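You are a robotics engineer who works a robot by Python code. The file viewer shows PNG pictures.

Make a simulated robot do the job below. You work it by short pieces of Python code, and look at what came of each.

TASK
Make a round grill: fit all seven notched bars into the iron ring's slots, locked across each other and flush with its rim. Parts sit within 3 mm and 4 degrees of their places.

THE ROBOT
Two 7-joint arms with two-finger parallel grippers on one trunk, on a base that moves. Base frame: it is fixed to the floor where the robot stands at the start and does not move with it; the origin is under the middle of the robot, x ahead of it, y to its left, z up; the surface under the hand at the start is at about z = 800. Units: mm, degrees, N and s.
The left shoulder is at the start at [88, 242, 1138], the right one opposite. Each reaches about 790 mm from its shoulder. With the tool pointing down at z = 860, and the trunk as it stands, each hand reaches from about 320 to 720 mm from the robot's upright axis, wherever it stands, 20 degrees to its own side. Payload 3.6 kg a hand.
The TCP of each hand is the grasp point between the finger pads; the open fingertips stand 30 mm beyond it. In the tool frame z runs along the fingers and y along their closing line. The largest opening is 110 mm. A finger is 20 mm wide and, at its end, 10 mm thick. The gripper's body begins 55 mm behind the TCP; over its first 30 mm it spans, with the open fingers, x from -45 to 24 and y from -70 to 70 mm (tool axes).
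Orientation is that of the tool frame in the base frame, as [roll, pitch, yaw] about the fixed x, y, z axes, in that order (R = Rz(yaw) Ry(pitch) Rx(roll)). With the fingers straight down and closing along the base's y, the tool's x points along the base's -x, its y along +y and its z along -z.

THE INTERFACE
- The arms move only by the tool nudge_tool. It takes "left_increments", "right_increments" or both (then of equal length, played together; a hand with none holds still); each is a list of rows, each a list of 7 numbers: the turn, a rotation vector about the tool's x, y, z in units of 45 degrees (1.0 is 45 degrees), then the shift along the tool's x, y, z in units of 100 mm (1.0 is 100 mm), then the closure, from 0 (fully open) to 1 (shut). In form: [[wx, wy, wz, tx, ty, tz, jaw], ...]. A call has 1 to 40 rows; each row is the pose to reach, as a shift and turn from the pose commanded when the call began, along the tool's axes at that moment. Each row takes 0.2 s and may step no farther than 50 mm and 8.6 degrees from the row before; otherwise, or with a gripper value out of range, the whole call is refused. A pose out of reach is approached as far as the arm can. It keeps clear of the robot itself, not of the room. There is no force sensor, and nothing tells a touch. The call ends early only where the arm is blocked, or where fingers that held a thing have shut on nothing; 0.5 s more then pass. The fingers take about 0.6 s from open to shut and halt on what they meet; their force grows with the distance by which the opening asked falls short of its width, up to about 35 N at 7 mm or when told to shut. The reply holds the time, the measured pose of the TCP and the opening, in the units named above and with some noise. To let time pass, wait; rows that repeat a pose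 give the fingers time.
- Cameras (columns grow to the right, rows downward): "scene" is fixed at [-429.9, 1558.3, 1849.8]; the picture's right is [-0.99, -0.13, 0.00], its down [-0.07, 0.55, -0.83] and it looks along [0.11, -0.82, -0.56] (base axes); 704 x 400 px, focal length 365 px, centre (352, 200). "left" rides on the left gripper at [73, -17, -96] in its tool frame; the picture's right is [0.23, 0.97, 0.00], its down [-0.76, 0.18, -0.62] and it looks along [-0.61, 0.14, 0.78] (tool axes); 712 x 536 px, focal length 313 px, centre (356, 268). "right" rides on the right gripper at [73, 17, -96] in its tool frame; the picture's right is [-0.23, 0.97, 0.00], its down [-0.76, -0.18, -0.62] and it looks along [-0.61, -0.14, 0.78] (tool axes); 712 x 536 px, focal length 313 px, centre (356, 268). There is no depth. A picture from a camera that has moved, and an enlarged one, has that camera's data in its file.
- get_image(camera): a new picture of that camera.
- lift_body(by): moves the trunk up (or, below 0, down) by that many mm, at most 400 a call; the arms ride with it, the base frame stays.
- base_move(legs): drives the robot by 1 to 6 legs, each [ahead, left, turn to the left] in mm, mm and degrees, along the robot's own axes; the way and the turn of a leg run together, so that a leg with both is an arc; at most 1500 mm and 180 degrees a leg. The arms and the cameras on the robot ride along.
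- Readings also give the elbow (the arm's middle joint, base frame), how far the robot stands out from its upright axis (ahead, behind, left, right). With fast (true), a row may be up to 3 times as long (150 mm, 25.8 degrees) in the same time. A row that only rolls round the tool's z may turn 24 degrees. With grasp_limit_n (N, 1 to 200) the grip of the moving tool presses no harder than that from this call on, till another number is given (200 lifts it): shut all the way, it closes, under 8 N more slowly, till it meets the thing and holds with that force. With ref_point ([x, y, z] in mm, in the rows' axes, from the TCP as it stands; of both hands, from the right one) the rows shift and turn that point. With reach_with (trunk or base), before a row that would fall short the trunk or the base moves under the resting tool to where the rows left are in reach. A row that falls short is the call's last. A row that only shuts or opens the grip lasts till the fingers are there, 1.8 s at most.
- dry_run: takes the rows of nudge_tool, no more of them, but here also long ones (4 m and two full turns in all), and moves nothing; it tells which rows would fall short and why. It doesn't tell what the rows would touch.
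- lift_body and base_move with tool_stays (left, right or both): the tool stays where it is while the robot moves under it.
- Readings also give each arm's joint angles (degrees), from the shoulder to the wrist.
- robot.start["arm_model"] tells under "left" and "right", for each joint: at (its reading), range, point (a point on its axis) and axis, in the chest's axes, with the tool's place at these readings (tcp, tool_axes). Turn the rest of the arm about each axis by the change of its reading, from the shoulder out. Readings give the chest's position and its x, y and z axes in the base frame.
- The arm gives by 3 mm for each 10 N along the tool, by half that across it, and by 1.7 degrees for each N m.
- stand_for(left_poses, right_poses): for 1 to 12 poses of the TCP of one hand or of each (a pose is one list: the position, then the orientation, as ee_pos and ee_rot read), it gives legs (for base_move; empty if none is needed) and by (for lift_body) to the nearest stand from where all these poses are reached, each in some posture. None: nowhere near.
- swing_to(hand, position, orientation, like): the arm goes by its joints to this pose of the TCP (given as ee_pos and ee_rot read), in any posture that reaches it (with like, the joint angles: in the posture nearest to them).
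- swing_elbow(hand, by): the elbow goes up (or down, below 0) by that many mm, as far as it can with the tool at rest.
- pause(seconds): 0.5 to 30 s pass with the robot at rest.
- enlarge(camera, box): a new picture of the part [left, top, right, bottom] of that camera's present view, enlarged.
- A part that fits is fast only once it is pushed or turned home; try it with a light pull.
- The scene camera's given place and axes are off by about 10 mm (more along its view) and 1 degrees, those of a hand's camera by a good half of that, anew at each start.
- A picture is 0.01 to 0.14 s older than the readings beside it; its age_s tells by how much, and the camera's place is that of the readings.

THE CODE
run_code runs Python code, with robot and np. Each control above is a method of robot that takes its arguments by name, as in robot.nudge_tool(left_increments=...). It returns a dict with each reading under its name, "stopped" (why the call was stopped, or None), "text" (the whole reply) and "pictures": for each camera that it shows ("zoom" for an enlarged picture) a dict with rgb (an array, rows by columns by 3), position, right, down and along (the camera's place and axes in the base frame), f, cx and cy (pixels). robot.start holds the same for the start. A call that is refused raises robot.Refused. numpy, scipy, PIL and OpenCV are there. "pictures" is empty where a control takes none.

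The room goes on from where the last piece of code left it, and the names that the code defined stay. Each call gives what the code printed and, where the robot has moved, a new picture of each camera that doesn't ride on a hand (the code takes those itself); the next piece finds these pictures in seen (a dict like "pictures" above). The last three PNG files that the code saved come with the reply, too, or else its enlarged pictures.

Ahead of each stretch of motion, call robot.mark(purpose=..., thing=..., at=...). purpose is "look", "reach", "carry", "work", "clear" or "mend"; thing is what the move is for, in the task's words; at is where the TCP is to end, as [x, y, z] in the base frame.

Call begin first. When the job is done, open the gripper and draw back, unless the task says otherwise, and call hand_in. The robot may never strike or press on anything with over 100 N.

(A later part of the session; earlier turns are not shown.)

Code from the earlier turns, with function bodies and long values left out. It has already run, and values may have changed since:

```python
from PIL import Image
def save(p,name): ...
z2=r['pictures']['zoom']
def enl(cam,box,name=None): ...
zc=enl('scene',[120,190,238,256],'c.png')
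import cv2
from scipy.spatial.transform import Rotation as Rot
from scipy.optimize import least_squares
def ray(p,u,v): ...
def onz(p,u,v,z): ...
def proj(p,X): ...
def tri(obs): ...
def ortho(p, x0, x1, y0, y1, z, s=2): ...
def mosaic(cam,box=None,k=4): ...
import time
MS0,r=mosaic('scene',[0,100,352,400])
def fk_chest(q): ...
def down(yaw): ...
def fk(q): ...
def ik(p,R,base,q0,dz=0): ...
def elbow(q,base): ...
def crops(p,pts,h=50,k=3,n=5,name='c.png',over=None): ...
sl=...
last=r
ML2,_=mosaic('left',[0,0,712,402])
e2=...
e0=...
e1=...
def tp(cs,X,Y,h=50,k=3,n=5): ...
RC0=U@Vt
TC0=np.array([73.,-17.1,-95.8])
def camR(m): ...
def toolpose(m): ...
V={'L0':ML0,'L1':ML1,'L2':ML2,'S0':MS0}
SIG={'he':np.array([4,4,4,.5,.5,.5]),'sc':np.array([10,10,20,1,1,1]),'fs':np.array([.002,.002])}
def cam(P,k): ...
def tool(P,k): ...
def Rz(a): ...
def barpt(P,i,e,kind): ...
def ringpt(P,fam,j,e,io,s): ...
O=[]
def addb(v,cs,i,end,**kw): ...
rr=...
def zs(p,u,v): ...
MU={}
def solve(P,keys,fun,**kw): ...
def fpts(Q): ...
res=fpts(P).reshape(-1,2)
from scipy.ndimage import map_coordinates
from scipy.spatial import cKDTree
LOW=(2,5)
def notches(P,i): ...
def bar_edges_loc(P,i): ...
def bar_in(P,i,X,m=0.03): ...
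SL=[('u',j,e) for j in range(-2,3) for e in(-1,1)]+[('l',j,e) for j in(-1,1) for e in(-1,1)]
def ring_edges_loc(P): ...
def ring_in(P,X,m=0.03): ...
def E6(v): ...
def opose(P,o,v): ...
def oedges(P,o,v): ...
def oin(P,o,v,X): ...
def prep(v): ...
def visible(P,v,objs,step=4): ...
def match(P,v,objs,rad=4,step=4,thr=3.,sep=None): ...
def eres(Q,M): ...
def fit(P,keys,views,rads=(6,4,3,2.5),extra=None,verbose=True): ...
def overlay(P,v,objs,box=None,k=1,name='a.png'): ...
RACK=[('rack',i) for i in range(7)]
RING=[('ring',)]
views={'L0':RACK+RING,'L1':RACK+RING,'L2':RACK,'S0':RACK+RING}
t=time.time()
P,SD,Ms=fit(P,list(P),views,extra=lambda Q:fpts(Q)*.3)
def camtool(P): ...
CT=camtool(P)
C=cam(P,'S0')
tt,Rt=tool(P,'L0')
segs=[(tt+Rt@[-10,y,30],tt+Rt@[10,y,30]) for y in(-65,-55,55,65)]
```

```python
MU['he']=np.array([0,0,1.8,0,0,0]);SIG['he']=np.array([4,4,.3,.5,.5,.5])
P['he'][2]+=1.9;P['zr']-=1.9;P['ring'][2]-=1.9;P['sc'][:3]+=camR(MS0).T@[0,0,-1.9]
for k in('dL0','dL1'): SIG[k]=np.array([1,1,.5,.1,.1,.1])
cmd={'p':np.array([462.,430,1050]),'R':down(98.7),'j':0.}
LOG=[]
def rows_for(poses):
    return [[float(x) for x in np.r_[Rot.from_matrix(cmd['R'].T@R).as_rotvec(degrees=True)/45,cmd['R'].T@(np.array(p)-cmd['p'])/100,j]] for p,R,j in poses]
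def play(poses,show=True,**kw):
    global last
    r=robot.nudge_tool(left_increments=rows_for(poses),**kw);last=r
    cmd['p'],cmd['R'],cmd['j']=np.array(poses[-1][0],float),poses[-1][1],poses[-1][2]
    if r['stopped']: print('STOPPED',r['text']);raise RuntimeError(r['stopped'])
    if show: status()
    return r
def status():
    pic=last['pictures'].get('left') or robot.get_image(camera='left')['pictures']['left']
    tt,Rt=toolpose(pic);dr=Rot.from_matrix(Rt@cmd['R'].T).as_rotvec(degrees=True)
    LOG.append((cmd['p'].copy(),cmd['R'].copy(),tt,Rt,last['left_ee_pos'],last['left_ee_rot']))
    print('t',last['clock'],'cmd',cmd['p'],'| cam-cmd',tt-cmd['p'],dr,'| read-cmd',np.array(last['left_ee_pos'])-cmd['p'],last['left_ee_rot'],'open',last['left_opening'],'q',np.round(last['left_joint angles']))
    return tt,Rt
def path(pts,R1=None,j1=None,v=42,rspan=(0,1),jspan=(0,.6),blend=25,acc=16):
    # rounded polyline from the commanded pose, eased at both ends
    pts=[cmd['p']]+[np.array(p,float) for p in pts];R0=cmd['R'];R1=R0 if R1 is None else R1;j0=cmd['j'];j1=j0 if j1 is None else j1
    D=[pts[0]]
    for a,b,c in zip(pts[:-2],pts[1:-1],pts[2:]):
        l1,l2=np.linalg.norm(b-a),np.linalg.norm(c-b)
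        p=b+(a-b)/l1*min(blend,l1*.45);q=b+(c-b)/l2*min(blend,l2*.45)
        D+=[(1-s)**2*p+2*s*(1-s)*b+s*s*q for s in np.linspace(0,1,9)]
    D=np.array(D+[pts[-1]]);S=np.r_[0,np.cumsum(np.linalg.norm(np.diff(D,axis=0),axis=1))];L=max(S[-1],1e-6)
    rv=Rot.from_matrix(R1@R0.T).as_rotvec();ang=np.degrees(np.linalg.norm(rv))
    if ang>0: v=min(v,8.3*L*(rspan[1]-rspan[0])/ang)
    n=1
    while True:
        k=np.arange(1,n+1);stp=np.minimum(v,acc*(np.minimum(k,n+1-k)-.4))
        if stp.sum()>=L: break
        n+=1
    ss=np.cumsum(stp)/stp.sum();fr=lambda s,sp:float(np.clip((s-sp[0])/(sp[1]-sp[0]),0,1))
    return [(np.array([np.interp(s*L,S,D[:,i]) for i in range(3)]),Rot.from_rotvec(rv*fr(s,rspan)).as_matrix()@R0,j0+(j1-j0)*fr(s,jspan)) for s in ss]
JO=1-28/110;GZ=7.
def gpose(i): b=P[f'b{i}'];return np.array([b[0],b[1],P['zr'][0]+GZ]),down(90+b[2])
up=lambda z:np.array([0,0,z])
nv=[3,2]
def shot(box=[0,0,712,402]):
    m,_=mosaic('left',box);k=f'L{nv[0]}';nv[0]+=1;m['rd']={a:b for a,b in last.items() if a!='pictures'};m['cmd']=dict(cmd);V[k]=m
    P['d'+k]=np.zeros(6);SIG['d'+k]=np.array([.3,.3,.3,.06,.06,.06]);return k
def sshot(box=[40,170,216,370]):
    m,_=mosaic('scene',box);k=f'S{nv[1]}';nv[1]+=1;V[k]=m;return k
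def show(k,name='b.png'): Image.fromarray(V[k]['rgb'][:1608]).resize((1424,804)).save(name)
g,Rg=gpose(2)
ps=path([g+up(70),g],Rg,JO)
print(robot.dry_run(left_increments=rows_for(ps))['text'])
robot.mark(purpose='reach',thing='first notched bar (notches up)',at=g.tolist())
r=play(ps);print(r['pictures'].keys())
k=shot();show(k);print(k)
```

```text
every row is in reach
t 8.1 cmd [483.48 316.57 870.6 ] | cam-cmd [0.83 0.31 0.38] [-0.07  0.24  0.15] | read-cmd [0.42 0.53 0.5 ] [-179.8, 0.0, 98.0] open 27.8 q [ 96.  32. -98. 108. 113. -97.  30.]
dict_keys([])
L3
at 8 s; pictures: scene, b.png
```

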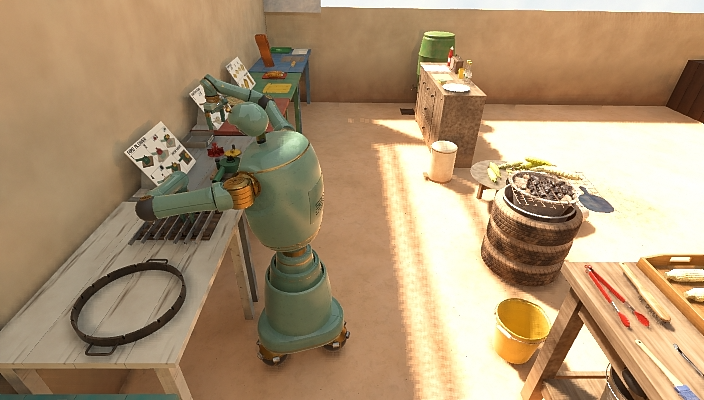

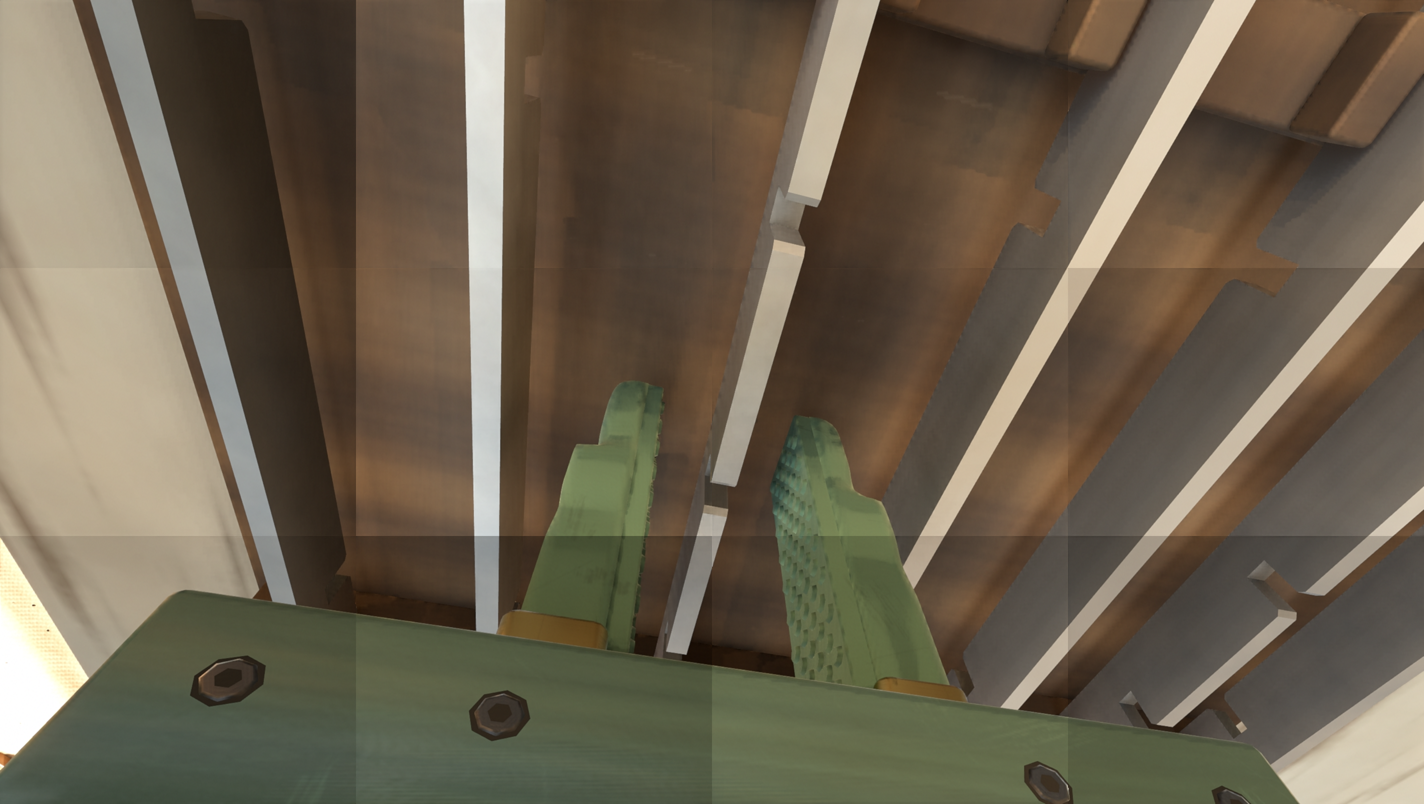

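```python
sg=SIG['dL3'].copy();SIG['dL3']=sg*10
P,SD,Ms=fit(P,['dL3'],{'L3':RACK},rads=(20,12,6,3));print(P['dL3']);SIG['dL3']=sg
views['L3']=RACK
P,SD,Ms=fit(P,list(P),views,rads=(3,2.5))
for k in P: print(k,P[k],SD[k])
def rel(P,o,v):
    tt,Rt=tool(P,v);G=Rt@down(90).T;R,t=opose(P,o,v)
    return np.r_[G.T@(t-tt),Rot.from_matrix(G.T@R).as_euler('xyz',degrees=True)]
print('bar in hand',rel(P,('rack',2),'L3'))
CT=camtool(P)
for (u,v),y in [((937,694),-55),((939,858),-55),((1929,899),55),((1857,1031),55),((1328,772),-13.9),((1590,832),13.9)]:
    o,d=ray(CT,u,v);print(o+d*(y-o[1])/d[1],o+d*(29.5-o[2])/d[2])
status()
```

```text
{'L3': (2006, 0.96)}
[-0.97  0.57  0.34  0.26 -0.2   0.18]
{'L0': (4564, 0.14), 'L1': (4045, 0.14), 'L2': (5070, 0.15), 'S0': (981, 0.08), 'L3': (1958, 0.4)}
he [-2.88 -0.14  1.8  -0.25 -0.13  0.49] [0.73 0.64 0.3  0.04 0.04 0.16]
sc [ -2.75   3.48 -14.87   0.91   0.27  -0.83] [3.73 1.37 2.88 0.02 0.14 0.09]
fs [ 0. -0.] [0. 0.]
ring [453.73 781.52 854.86   8.18] [1.28 0.93 0.51 0.16]
rg [169.61 177.54  51.9   59.88   5.65  11.85] [0.25 0.27 0.08 0.09 0.02 0.06]
bg [ 5.16 23.8  11.86  5.67] [0.01 0.04 0.03 0.02]
zr [862.91] [0.5]
dL0 [ 0.77 -0.26  0.3  -0.09 -0.11 -0.06] [0.79 0.74 0.26 0.04 0.04 0.04]
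dL1 [-0.76  0.42 -0.2  -0.11  0.02 -0.07] [0.74 0.7  0.27 0.04 0.04 0.04]
dL2 [ 0.04 -0.26  0.01 -0.09  0.03 -0.08] [0.26 0.23 0.2  0.04 0.04 0.04]
b0 [393.37 304.19   8.19] [0.63 0.65 0.16]
l0 [343.12 319.51] [0.52 0.48]
b1 [438.78 310.74   8.2 ] [0.64 0.71 0.16]
l1 [343.2 319.5] [0.51 0.48]
b2 [484.22 317.26   8.19] [0.66 0.79 0.16]
l2 [338.23 313.67] [0.51 0.47]
b3 [529.71 323.74   8.2 ] [0.69 0.87 0.16]
l3 [293.7  262.77] [0.45 0.4 ]
b4 [575.07 330.38   8.19] [0.72 0.97 0.16]
l4 [293.53 262.49] [0.44 0.4 ]
b5 [620.52 336.73   8.19] [0.76 1.07 0.16]
l5 [338.23 313.98] [0.51 0.47]
b6 [666.05 343.38   8.21] [0.81 1.18 0.16]
l6 [357.03 337.43] [0.54 0.51]
rh [35.68] [0.08]
np [51.87 59.77] [0.08 0.09]
dL3 [-0.04  0.24 -0.05  0.14 -0.1   0.12] [0.26 0.23 0.27 0.04 0.04 0.04]
bar in hand [-0.01  0.13 -8.01 -0.09 -0.12  0.06]
[  9.62 -55.    32.34] [ 10.98 -54.15  29.5 ]
[ -9.87 -55.    32.  ] [ -8.29 -54.25  29.5 ]
[11.34 55.   28.5 ] [10.86 55.59 29.5 ]
[-7.64 55.   28.36] [-8.37 55.67 29.5 ]
[ 10.88 -13.9   30.26] [ 11.25 -13.92  29.5 ]
[13.14 13.9  24.12] [10.55 15.32 29.5 ]
t 8.1 cmd [483.48 316.57 870.6 ] | cam-cmd [0.83 0.31 0.38] [-0.07  0.24  0.15] | read-cmd [0.42 0.53 0.5 ] [-179.8, 0.0, 98.0] open 27.8 q [ 96.  32. -98. 108. 113. -97.  30.]
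at 8 s; pictures: none, as the robot has not moved
```

```python
def resplot(P,M,name='a.png',gain=25):
    im=V[M['v']]['rgb'][:1608].copy();e=eres(P,M)
    for u,n,x in list(zip(M['uv'],M['N'],e))[::2]: cv2.line(im,tuple(u.astype(int)),tuple((u-n*x*gain).astype(int)),(255,0,0),2)
    Image.fromarray(im).resize((1780,1005)).save(name)
resplot(P,Ms[-1])
_=overlay(P,'L3',RACK,box=[1300,200,2300,1100],k=1.5,name='b.png')
```

```text
at 8 s; pictures: a.png, b.png
```

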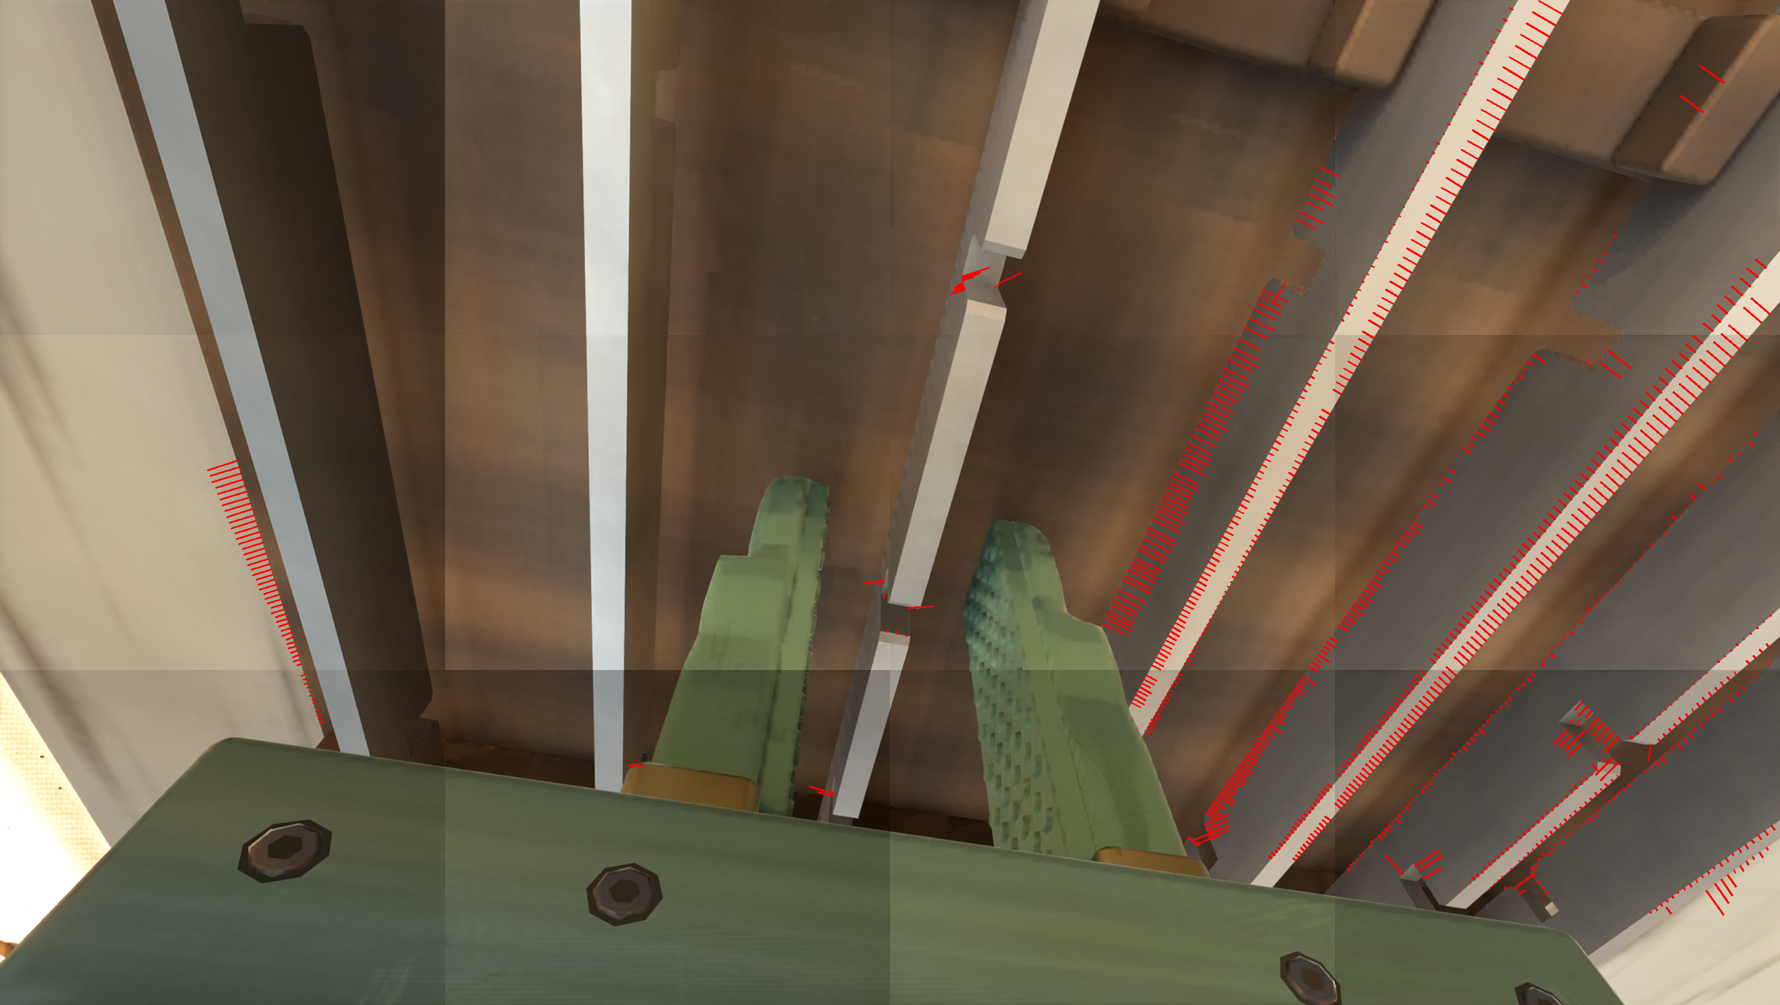

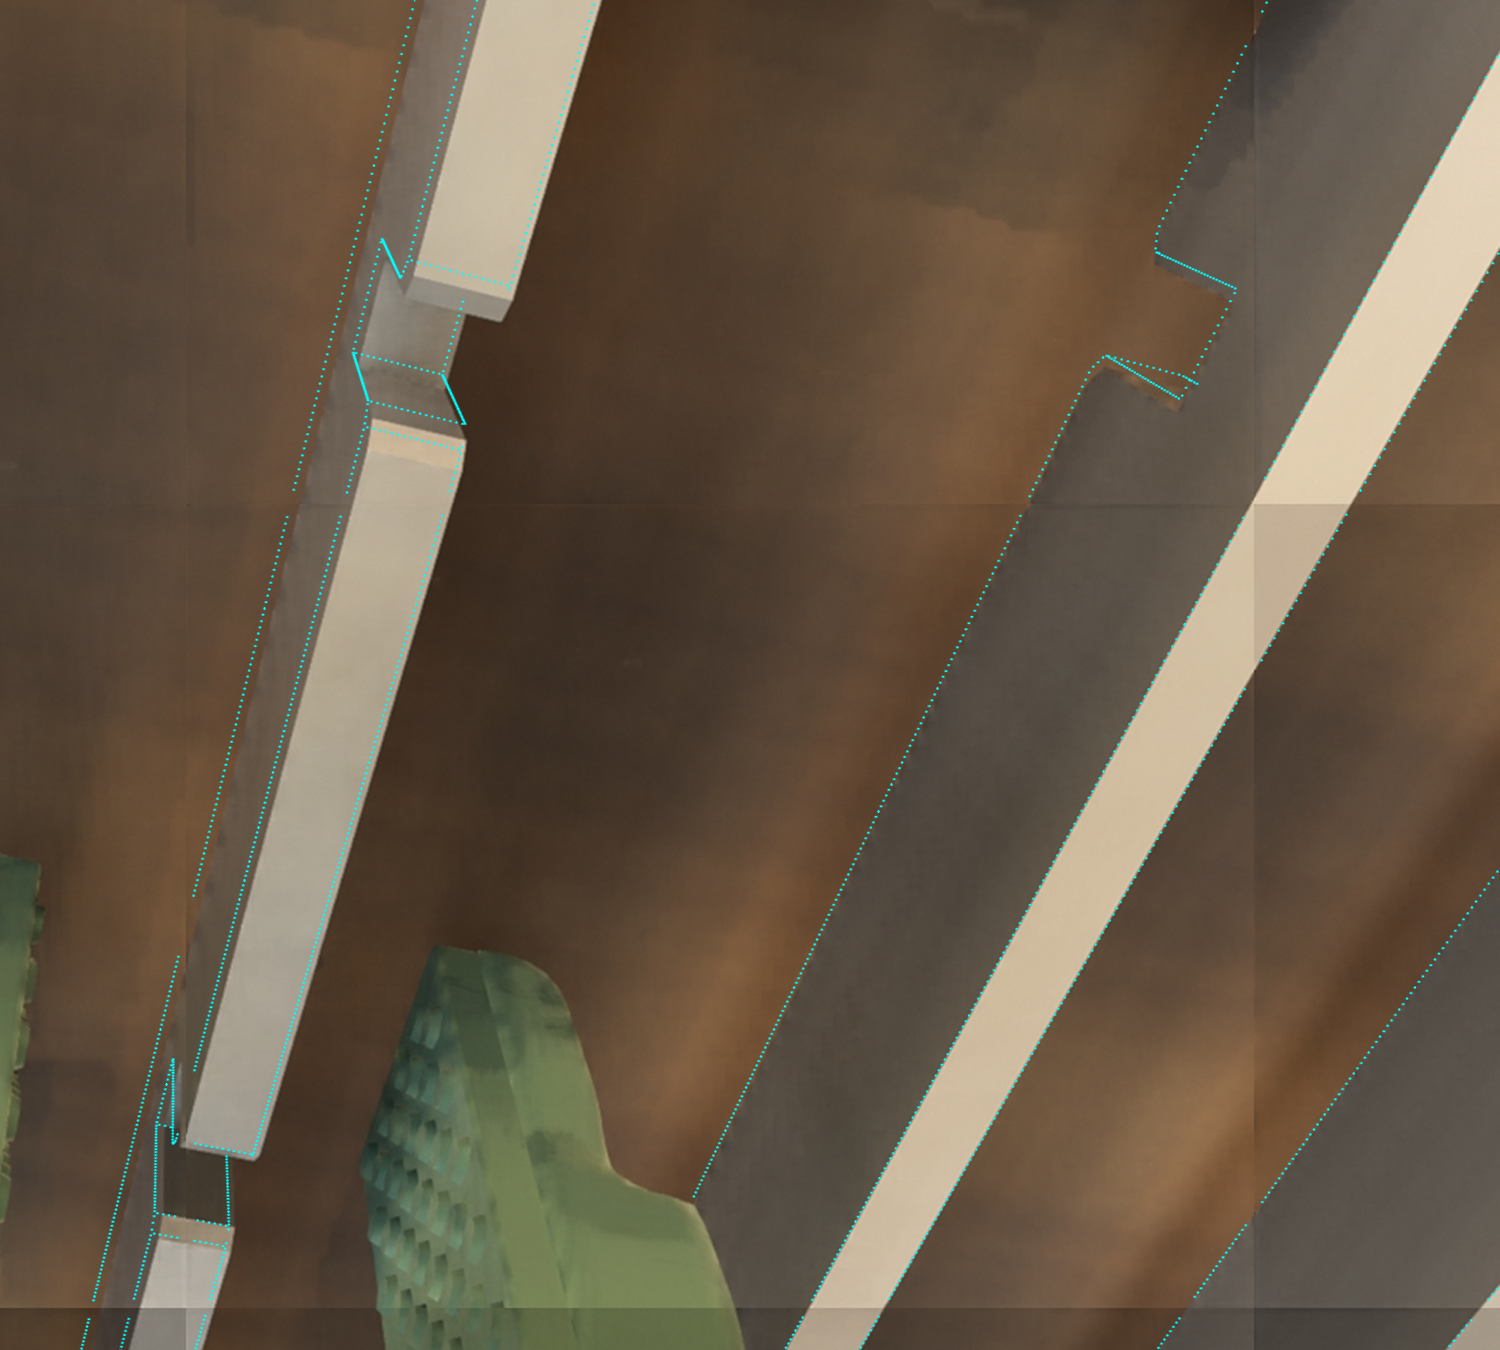

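```python
def rackloc(P,i,x,y,z): R,t=opose(P,('rack',i),None);return R@[x,y,z]+t
O3=[((2,2.55,51.9+3.85,0),(1300+513/1.5,200+301/1.5)),((2,2.55,51.9-3.85,0),(1300+463/1.5,200+471/1.5)),((2,2.55,3.85,0),(1300+259/1.5,200+1159/1.5)),((2,2.55,-51.9+3.85,0),(1372,1310)),((5,-2.55,-3.85,0),(2562,1222))]
L3l=[((0,-2.55),(180,0)),((0,-2.55),(544,1200)),((1,-2.55),(928,0)),((1,-2.55),(952,1260)),((4,-2.55),(2848,400)),((3,-2.55),(2432,0))]
def f3(Q):
    C=cam(Q,'L3');r=[proj(C,rackloc(Q,*a))-uv for a,uv in O3]
    for (i,x),uv in L3l:
        a=proj(C,rackloc(Q,i,x,0,0));b=proj(C,rackloc(Q,i,x,50,0));d=(b-a)/np.linalg.norm(b-a);r.append([(uv-a)@[-d[1],d[0]]])
    return np.concatenate(r)
SIG['dL3']=sg*10
P,SD=solve(P,['dL3'],f3);print(P['dL3'],f3(P))
P,SD,Ms=fit(P,['dL3'],{'L3':RACK},rads=(8,6,4));print(P['dL3']);SIG['dL3']=sg
P,SD,Ms=fit(P,list(P),views,rads=(5,3,2.5))
for k in P: print(k,P[k],SD[k])
print('bar in hand',rel(P,('rack',2),'L3'),P['fs']*1000)
CT=camtool(P)
for (u,v),y in [((937,694),-55),((939,858),-55),((1929,899),55),((1857,1031),55)]:
    o,d=ray(CT,u,v);print(o+d*(y-o[1])/d[1],o+d*(29.5-o[2])/d[2])
resplot(P,Ms[-1])
```

```text
[-1.04  1.    1.08 -0.02  0.03 -0.17] [ 0.52  1.32  2.04 -3.98  2.03 -0.74  3.11  0.13 -3.18  6.49  2.09 -1.23  1.   -2.79  0.54  2.26]
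{'L3': (4405, 0.35)}
[-0.82  1.08  1.16 -0.02  0.16 -0.04]
{'L0': (4569, 0.14), 'L1': (4051, 0.16), 'L2': (5093, 0.17), 'S0': (981, 0.08), 'L3': (4351, 0.16)}
he [-2.08  0.37  1.8  -0.12 -0.16  0.35] [0.73 0.64 0.3  0.04 0.04 0.16]
sc [  4.2    2.8  -20.15   0.9    0.12  -0.95] [3.75 1.37 2.9  0.02 0.14 0.09]
fs [ 0. -0.] [0. 0.]
ring [452.99 783.63 853.17   8.38] [1.29 0.94 0.52 0.16]
rg [170.44 178.41  52.16  60.17   5.68  11.92] [0.26 0.27 0.08 0.09 0.02 0.06]
bg [ 5.14 24.07 11.99  5.75] [0.01 0.04 0.03 0.01]
zr [861.27] [0.5]
dL0 [ 1.01 -0.86  0.55  0.02 -0.07 -0.01] [0.79 0.74 0.26 0.04 0.04 0.04]
dL1 [-1.03  1.02 -0.02  0.02  0.05 -0.01] [0.75 0.7  0.27 0.04 0.04 0.04]
dL2 [ 0.26 -0.47 -0.2  -0.03 -0.05 -0.02] [0.26 0.23 0.19 0.04 0.04 0.04]
b0 [394.02 303.63   8.39] [0.63 0.65 0.16]
l0 [344.96 321.23] [0.52 0.48]
b1 [439.64 310.39   8.4 ] [0.64 0.71 0.16]
l1 [345.01 321.22] [0.51 0.48]
b2 [485.26 317.17   8.39] [0.66 0.79 0.16]
l2 [340.13 315.25] [0.51 0.48]
b3 [530.92 323.83   8.39] [0.69 0.88 0.16]
l3 [295.17 264.05] [0.44 0.4 ]
b4 [576.53 330.55   8.38] [0.73 0.97 0.16]
l4 [295.19 263.96] [0.44 0.4 ]
b5 [622.14 337.28   8.38] [0.77 1.08 0.16]
l5 [339.78 315.38] [0.51 0.47]
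b6 [667.78 343.98   8.37] [0.81 1.18 0.16]
l6 [358.9 339.2] [0.54 0.51]
rh [35.88] [0.08]
np [52.1  60.13] [0.08 0.09]
dL3 [-0.26  0.45  0.01  0.04  0.06  0.03] [0.26 0.23 0.27 0.04 0.04 0.04]
bar in hand [ 1.22 -0.33 -9.71 -0.01 -0.3   0.35] [ 0.03 -0.11]
[  9.67 -55.    33.48] [ 11.58 -53.81  29.5 ]
[-10.12 -55.    33.28] [ -7.71 -53.86  29.5 ]
[12.57 55.   27.98] [11.84 55.89 29.5 ]
[-6.26 55.   27.76] [-7.37 56.03 29.5 ]
at 8 s; pictures: a.png
```

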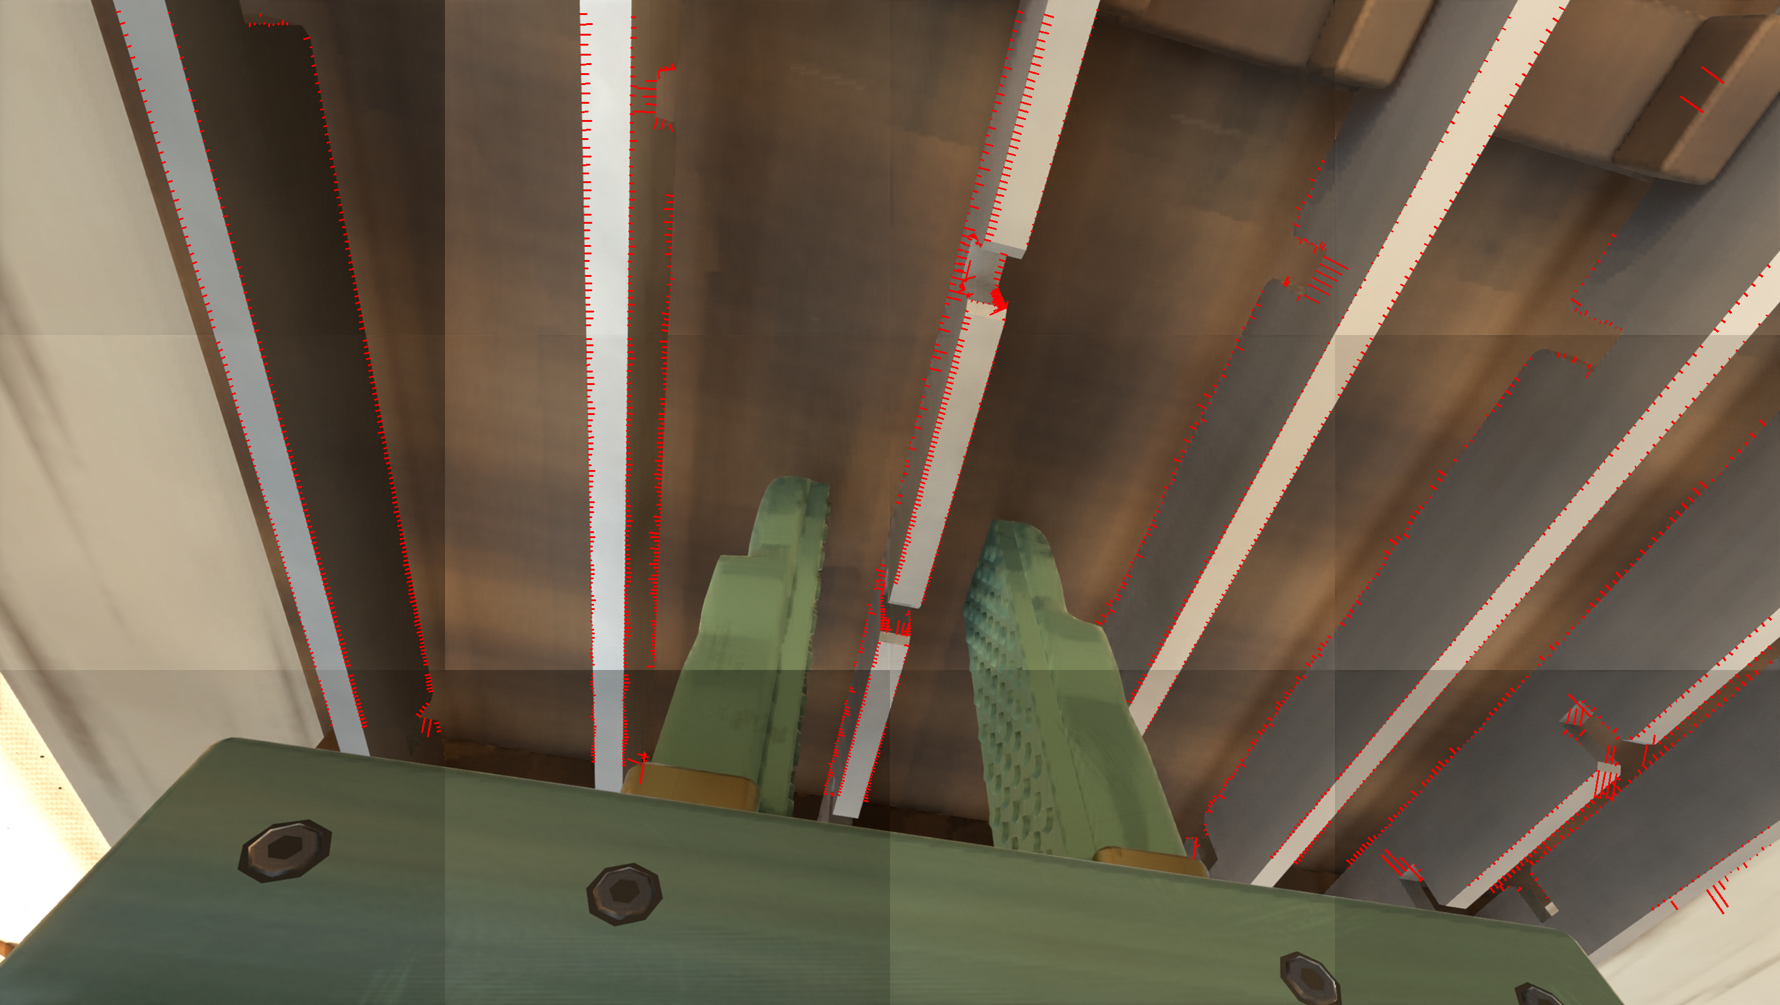

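```python
MU['rg']=np.array([170,178,52,60,5.8,12]);SIG['rg']=np.array([.2,.2,.02,.02,.2,.2])
FT=[((937,693),(1,-1)),((939,860),(-1,-1)),((1929,898),(1,1)),((1856,1031),(-1,1))]
P['ft']=np.array([9.7,55,29.8]);MU['ft']=P['ft'].copy();SIG['ft']=np.array([.4,.2,.3]);SIG['he']=np.array([4,4,4,.6,.6,.6]);MU['he']=np.zeros(6)
def ffing(Q):
    C=camtool(Q);return np.concatenate([(proj(C,Q['ft']*[s[0],s[1],1])-uv)/2. for uv,s in FT])
P,SD,Ms=fit(P,list(P),views,rads=(2.5,),extra=ffing)
for k in ('he','ft','ring','rg','zr','b2','dL0','dL1','dL2','dL3'): print(k,P[k],SD[k])
print('bar in hand',rel(P,('rack',2),'L3'))
robot.mark(purpose='reach',thing='first notched bar (notches up)',at=(cmd['p']+up(-1.5)).tolist())
r=play([(cmd['p']+up(-1.5),cmd['R'],1.)]*3)
def slotpose(fam,j):
    c=P['ring'];loc=[j*P['rg'][3],0,0] if fam=='l' else [0,j*P['rg'][2],0]
    return c[:3]+Rz(c[3])@loc,Rz(c[3]+(0 if fam=='l' else 90))
k=shot();show(k)
```

```text
{'L0': (4569, 0.14), 'L1': (4053, 0.15), 'L2': (5093, 0.17), 'S0': (979, 0.07), 'L3': (4350, 0.15)}
he [-3.67 -0.46  1.41 -0.12 -0.16  0.57] [0.28 0.21 0.56 0.04 0.04 0.09]
ft [ 9.8  55.12 29.79] [0.12 0.18 0.3 ]
ring [453.8  780.98 854.24   8.16] [0.72 0.33 0.59 0.09]
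rg [169.97 177.92  52.01  60.     5.67  11.9 ] [0.05 0.05 0.01 0.02 0.02 0.05]
zr [862.3] [0.59]
b2 [484.21 315.68   8.17] [0.26 0.33 0.09]
dL0 [-0.55 -0.86  0.22  0.03 -0.06 -0.01] [0.3  0.4  0.2  0.04 0.04 0.04]
dL1 [-1.77  0.35 -0.37  0.02  0.06 -0.01] [0.51 0.36 0.19 0.04 0.04 0.04]
dL2 [ 0.6  -0.53 -0.31 -0.03 -0.05 -0.03] [0.22 0.21 0.18 0.04 0.04 0.04]
dL3 [-0.39  0.57  0.37  0.04  0.06  0.03] [0.23 0.21 0.19 0.04 0.04 0.04]
bar in hand [ 0.08 -1.8  -9.04 -0.01 -0.29  0.13]
t 8.8 cmd [483.48 316.57 869.1 ] | cam-cmd [1.3  0.2  1.45] [-0.08  0.12 -0.03] | read-cmd [0.92 0.43 1.6 ] [-179.9, -0.1, 97.8] open 4.9 q [ 96.  32. -98. 107. 112. -97.  30.]
at 9 s; pictures: scene, b.png
```

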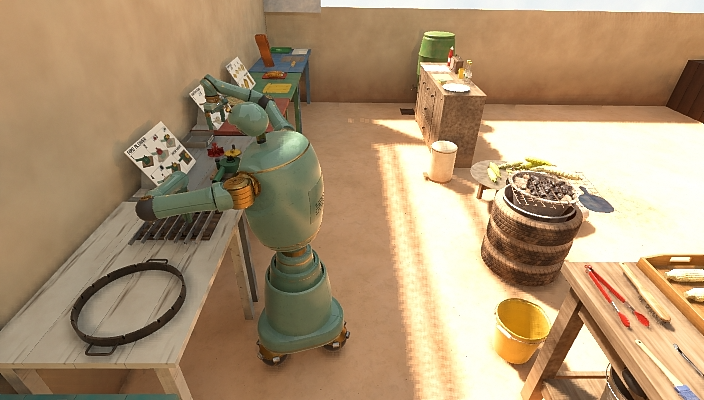

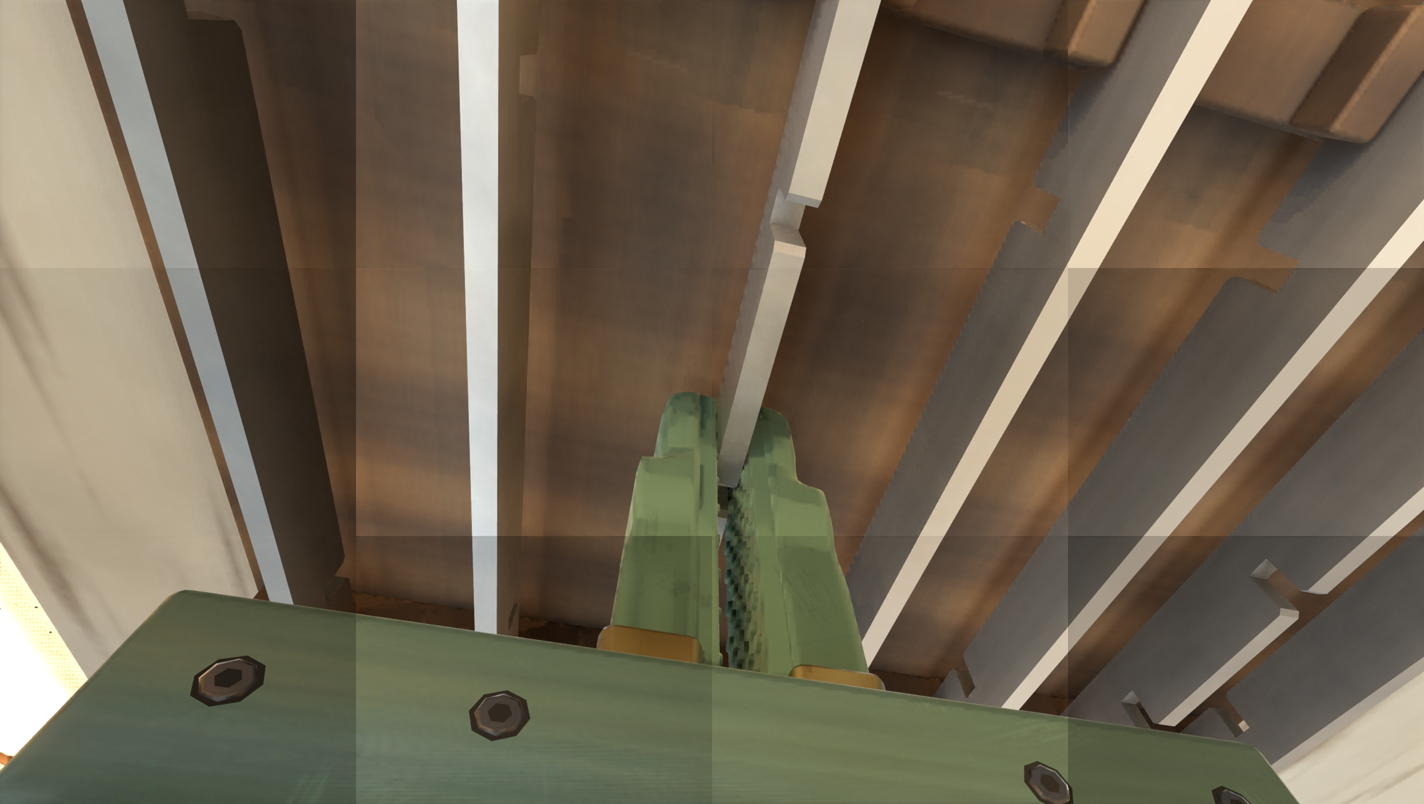

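```python
sp,sR=slotpose('l',-1)
tgt=sp+sR@[0,1.8,8.6]
robot.mark(purpose='carry',thing='first notched bar (notches up)',at=tgt.tolist())
ps=path([cmd['p']+up(65),tgt+up(72),tgt+up(36)],sR@down(90),rspan=(.2,.8))
print(robot.dry_run(left_increments=rows_for(ps))['text'])
r=play(ps)
k=shot();show(k);ks=sshot();print(k,ks)
Image.fromarray(V[ks]['rgb'][980:1480,200:864]).resize((1328,1000),Image.BICUBIC).save('a.png')
```

```text
every row is in reach
t 12.5 cmd [394.15 774.24 898.84] | cam-cmd [-0.91 -0.76 -0.05] [ 0.11  0.17 -0.14] | read-cmd [-2.45 -0.24  0.16] [-179.8, -0.1, 98.1] open 4.9 q [ 104.  105. -101.  109.  117.  -99.  -41.]
L5 S2
at 12 s; pictures: scene, b.png, a.png
```

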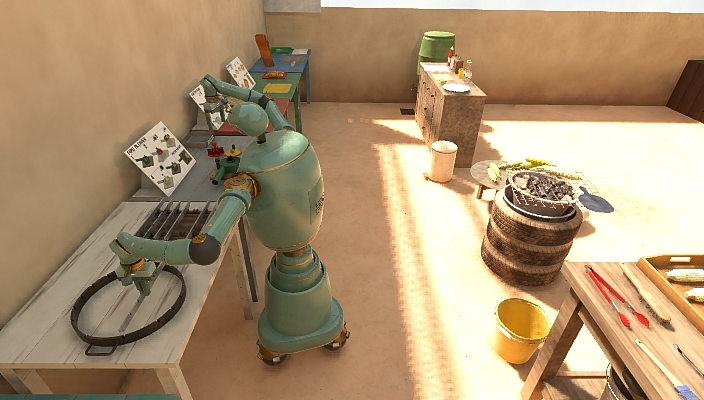

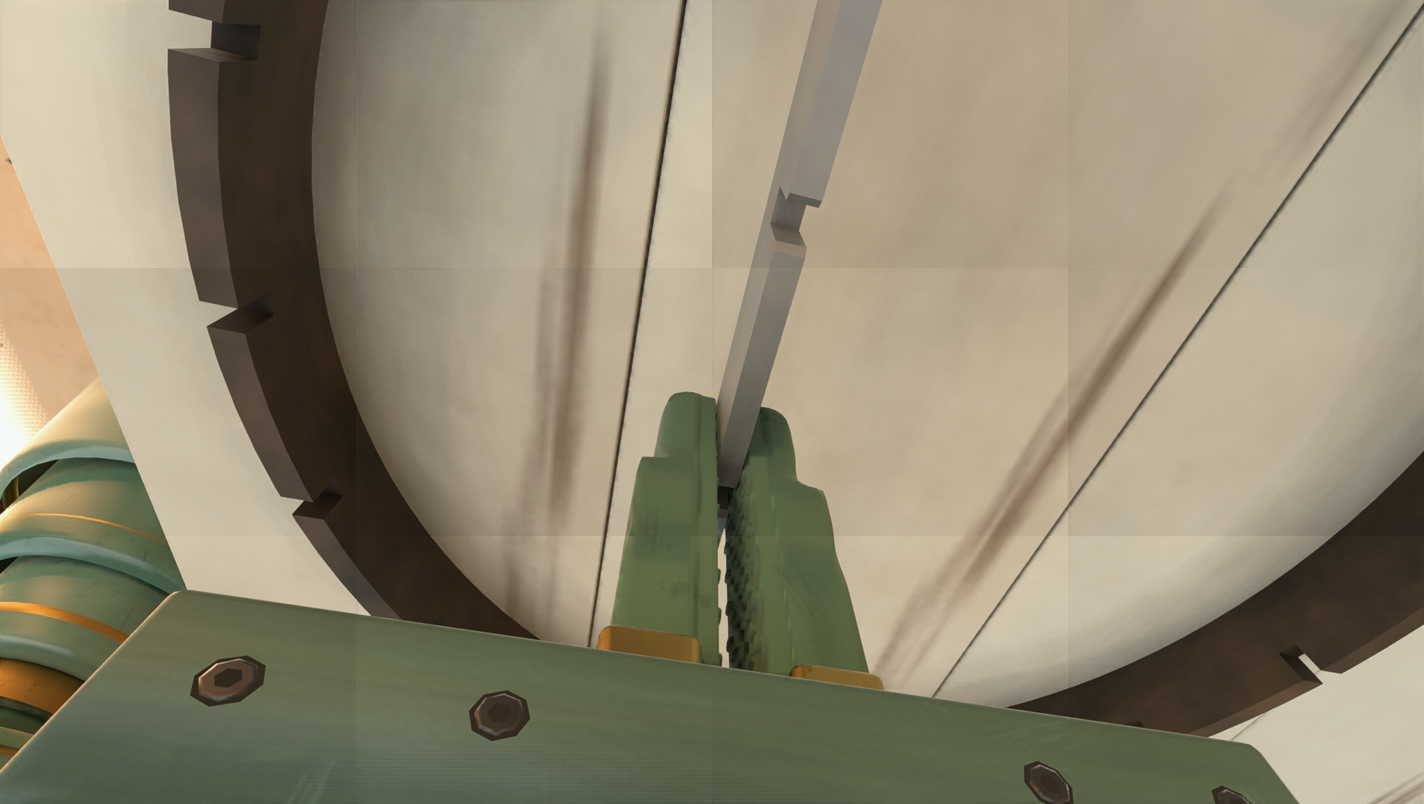

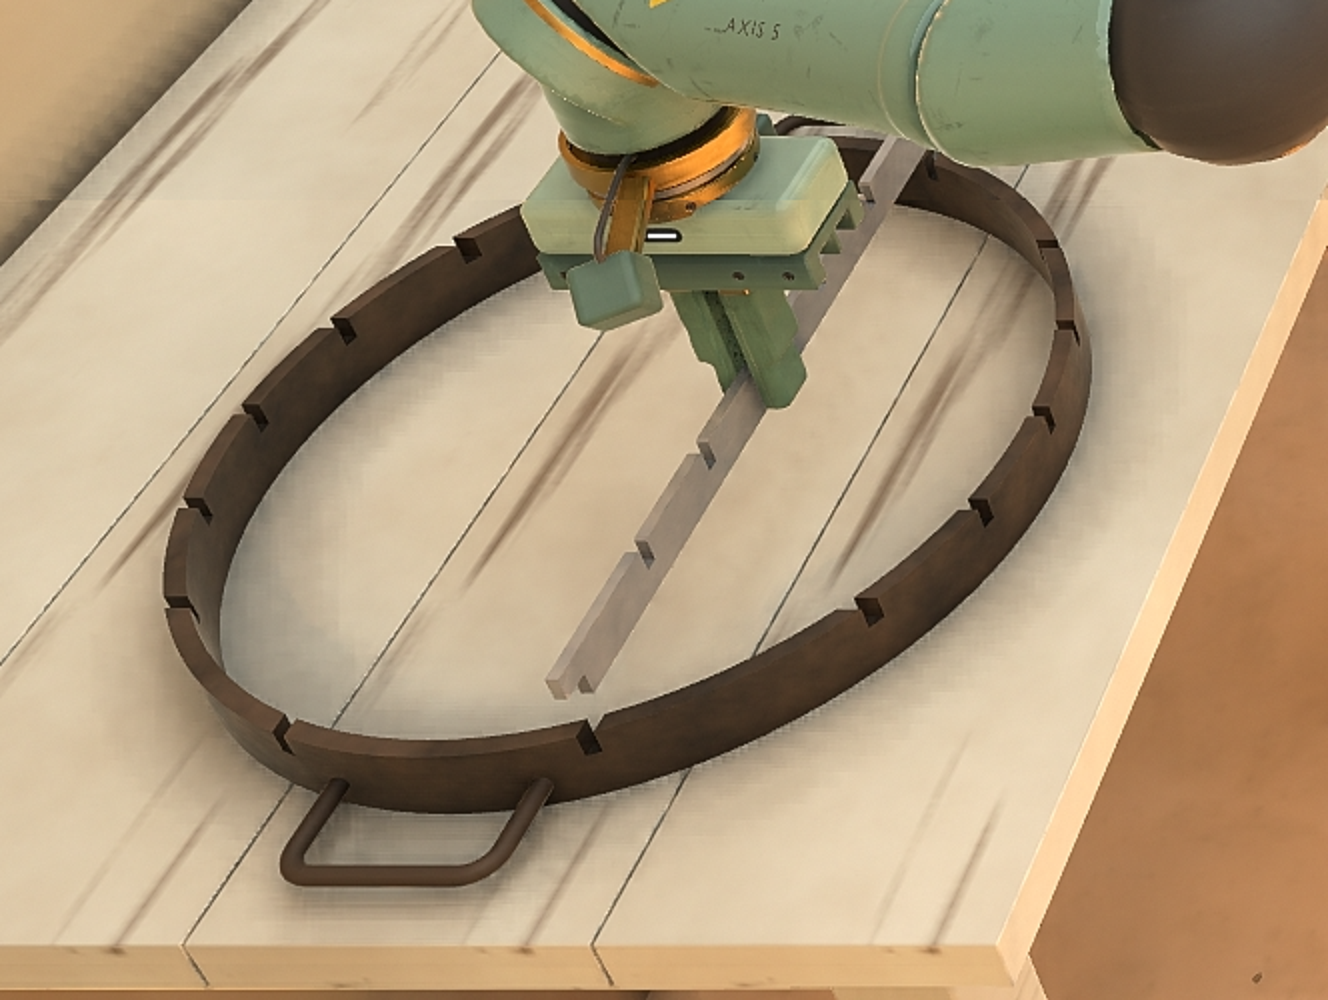

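```python
def loose(k): SIG['d'+k]=np.array([3,3,3,.6,.6,.6])
def tight(k): SIG['d'+k]=np.array([.5,.5,.4,.08,.08,.08])
def err(P,o,v,fam,j):
    c=P['ring'];loc=[j*P['rg'][3],0,0] if fam=='l' else [0,j*P['rg'][2],0]
    sp=c[:3]+Rz(c[3])@loc;sR=Rz(c[3]+(0 if fam=='l' else 90))
    R,t=opose(P,o,v);L=P[f'l{o[1]}'][0]
    e=np.r_[sR.T@(t-sp),Rot.from_matrix(sR.T@R).as_euler('xyz',degrees=True)]
    print('  err (across,along,up | tilt,lean,yaw)',e,' tab+',sR.T@(R@[0,L/2-5,-12]+t-sp)-[0,L/2-5,-12],' tab-',sR.T@(R@[0,-L/2+5,-12]+t-sp)-[0,-L/2+5,-12])
    return e
P['h2']=np.array([0,-1.8,-8.6,0,0,0.]);MU['h2']=P['h2'].copy();SIG['h2']=np.array([1,2,2,.5,.5,.5])
H=('held',2,'h2','L5')
loose('L5')
P,SD,Ms=fit(P,['dL5','h2'],{'L5':RING+[H]},rads=(20,20,14,10,6,4,3));print(P['dL5'],SD['dL5'],P['h2'],SD['h2']);err(P,H,'L5','l',-1)
P,SD,Ms=fit(P,['dL5','h2'],{'L5':RING+[H],'S2':RING+[H]},rads=(3,2.5));print(P['dL5'],SD['dL5'],P['h2'],SD['h2']);err(P,H,'L5','l',-1)
resplot(P,Ms[0]);_=overlay(P,'S2',RING+[H],k=3,name='b.png')
```

```text
{'L5': (1674, 0.35)}
[ 0.12  1.18  0.31 -0.01  0.01  0.04] [0.02 0.02 0.02 0.02 0.01 0.  ] [ 0.02 -1.7  -7.85 -0.83 -0.1  -0.11] [0.03 0.02 0.09 0.11 0.04 0.03]
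  err (across,along,up | tilt,lean,yaw) [-0.73  0.64 37.01 -0.71  0.05 -0.21]  tab+ [-0.14  0.48 34.97]  tab- [-1.35  0.5  39.05]
{'L5': (1674, 0.32), 'S2': (633, 0.09)}
[ 0.13  1.18  0.33 -0.    0.01  0.03] [0.02 0.02 0.02 0.02 0.01 0.  ] [ 0.   -1.68 -7.93 -0.22 -0.22 -0.03] [0.03 0.02 0.1  0.07 0.04 0.03]
  err (across,along,up | tilt,lean,yaw) [-0.74  0.67 36.95 -0.09 -0.06 -0.13]  tab+ [-0.34  0.65 36.7 ]  tab- [-1.11  0.65 37.21]
at 12 s; pictures: a.png, b.png
```

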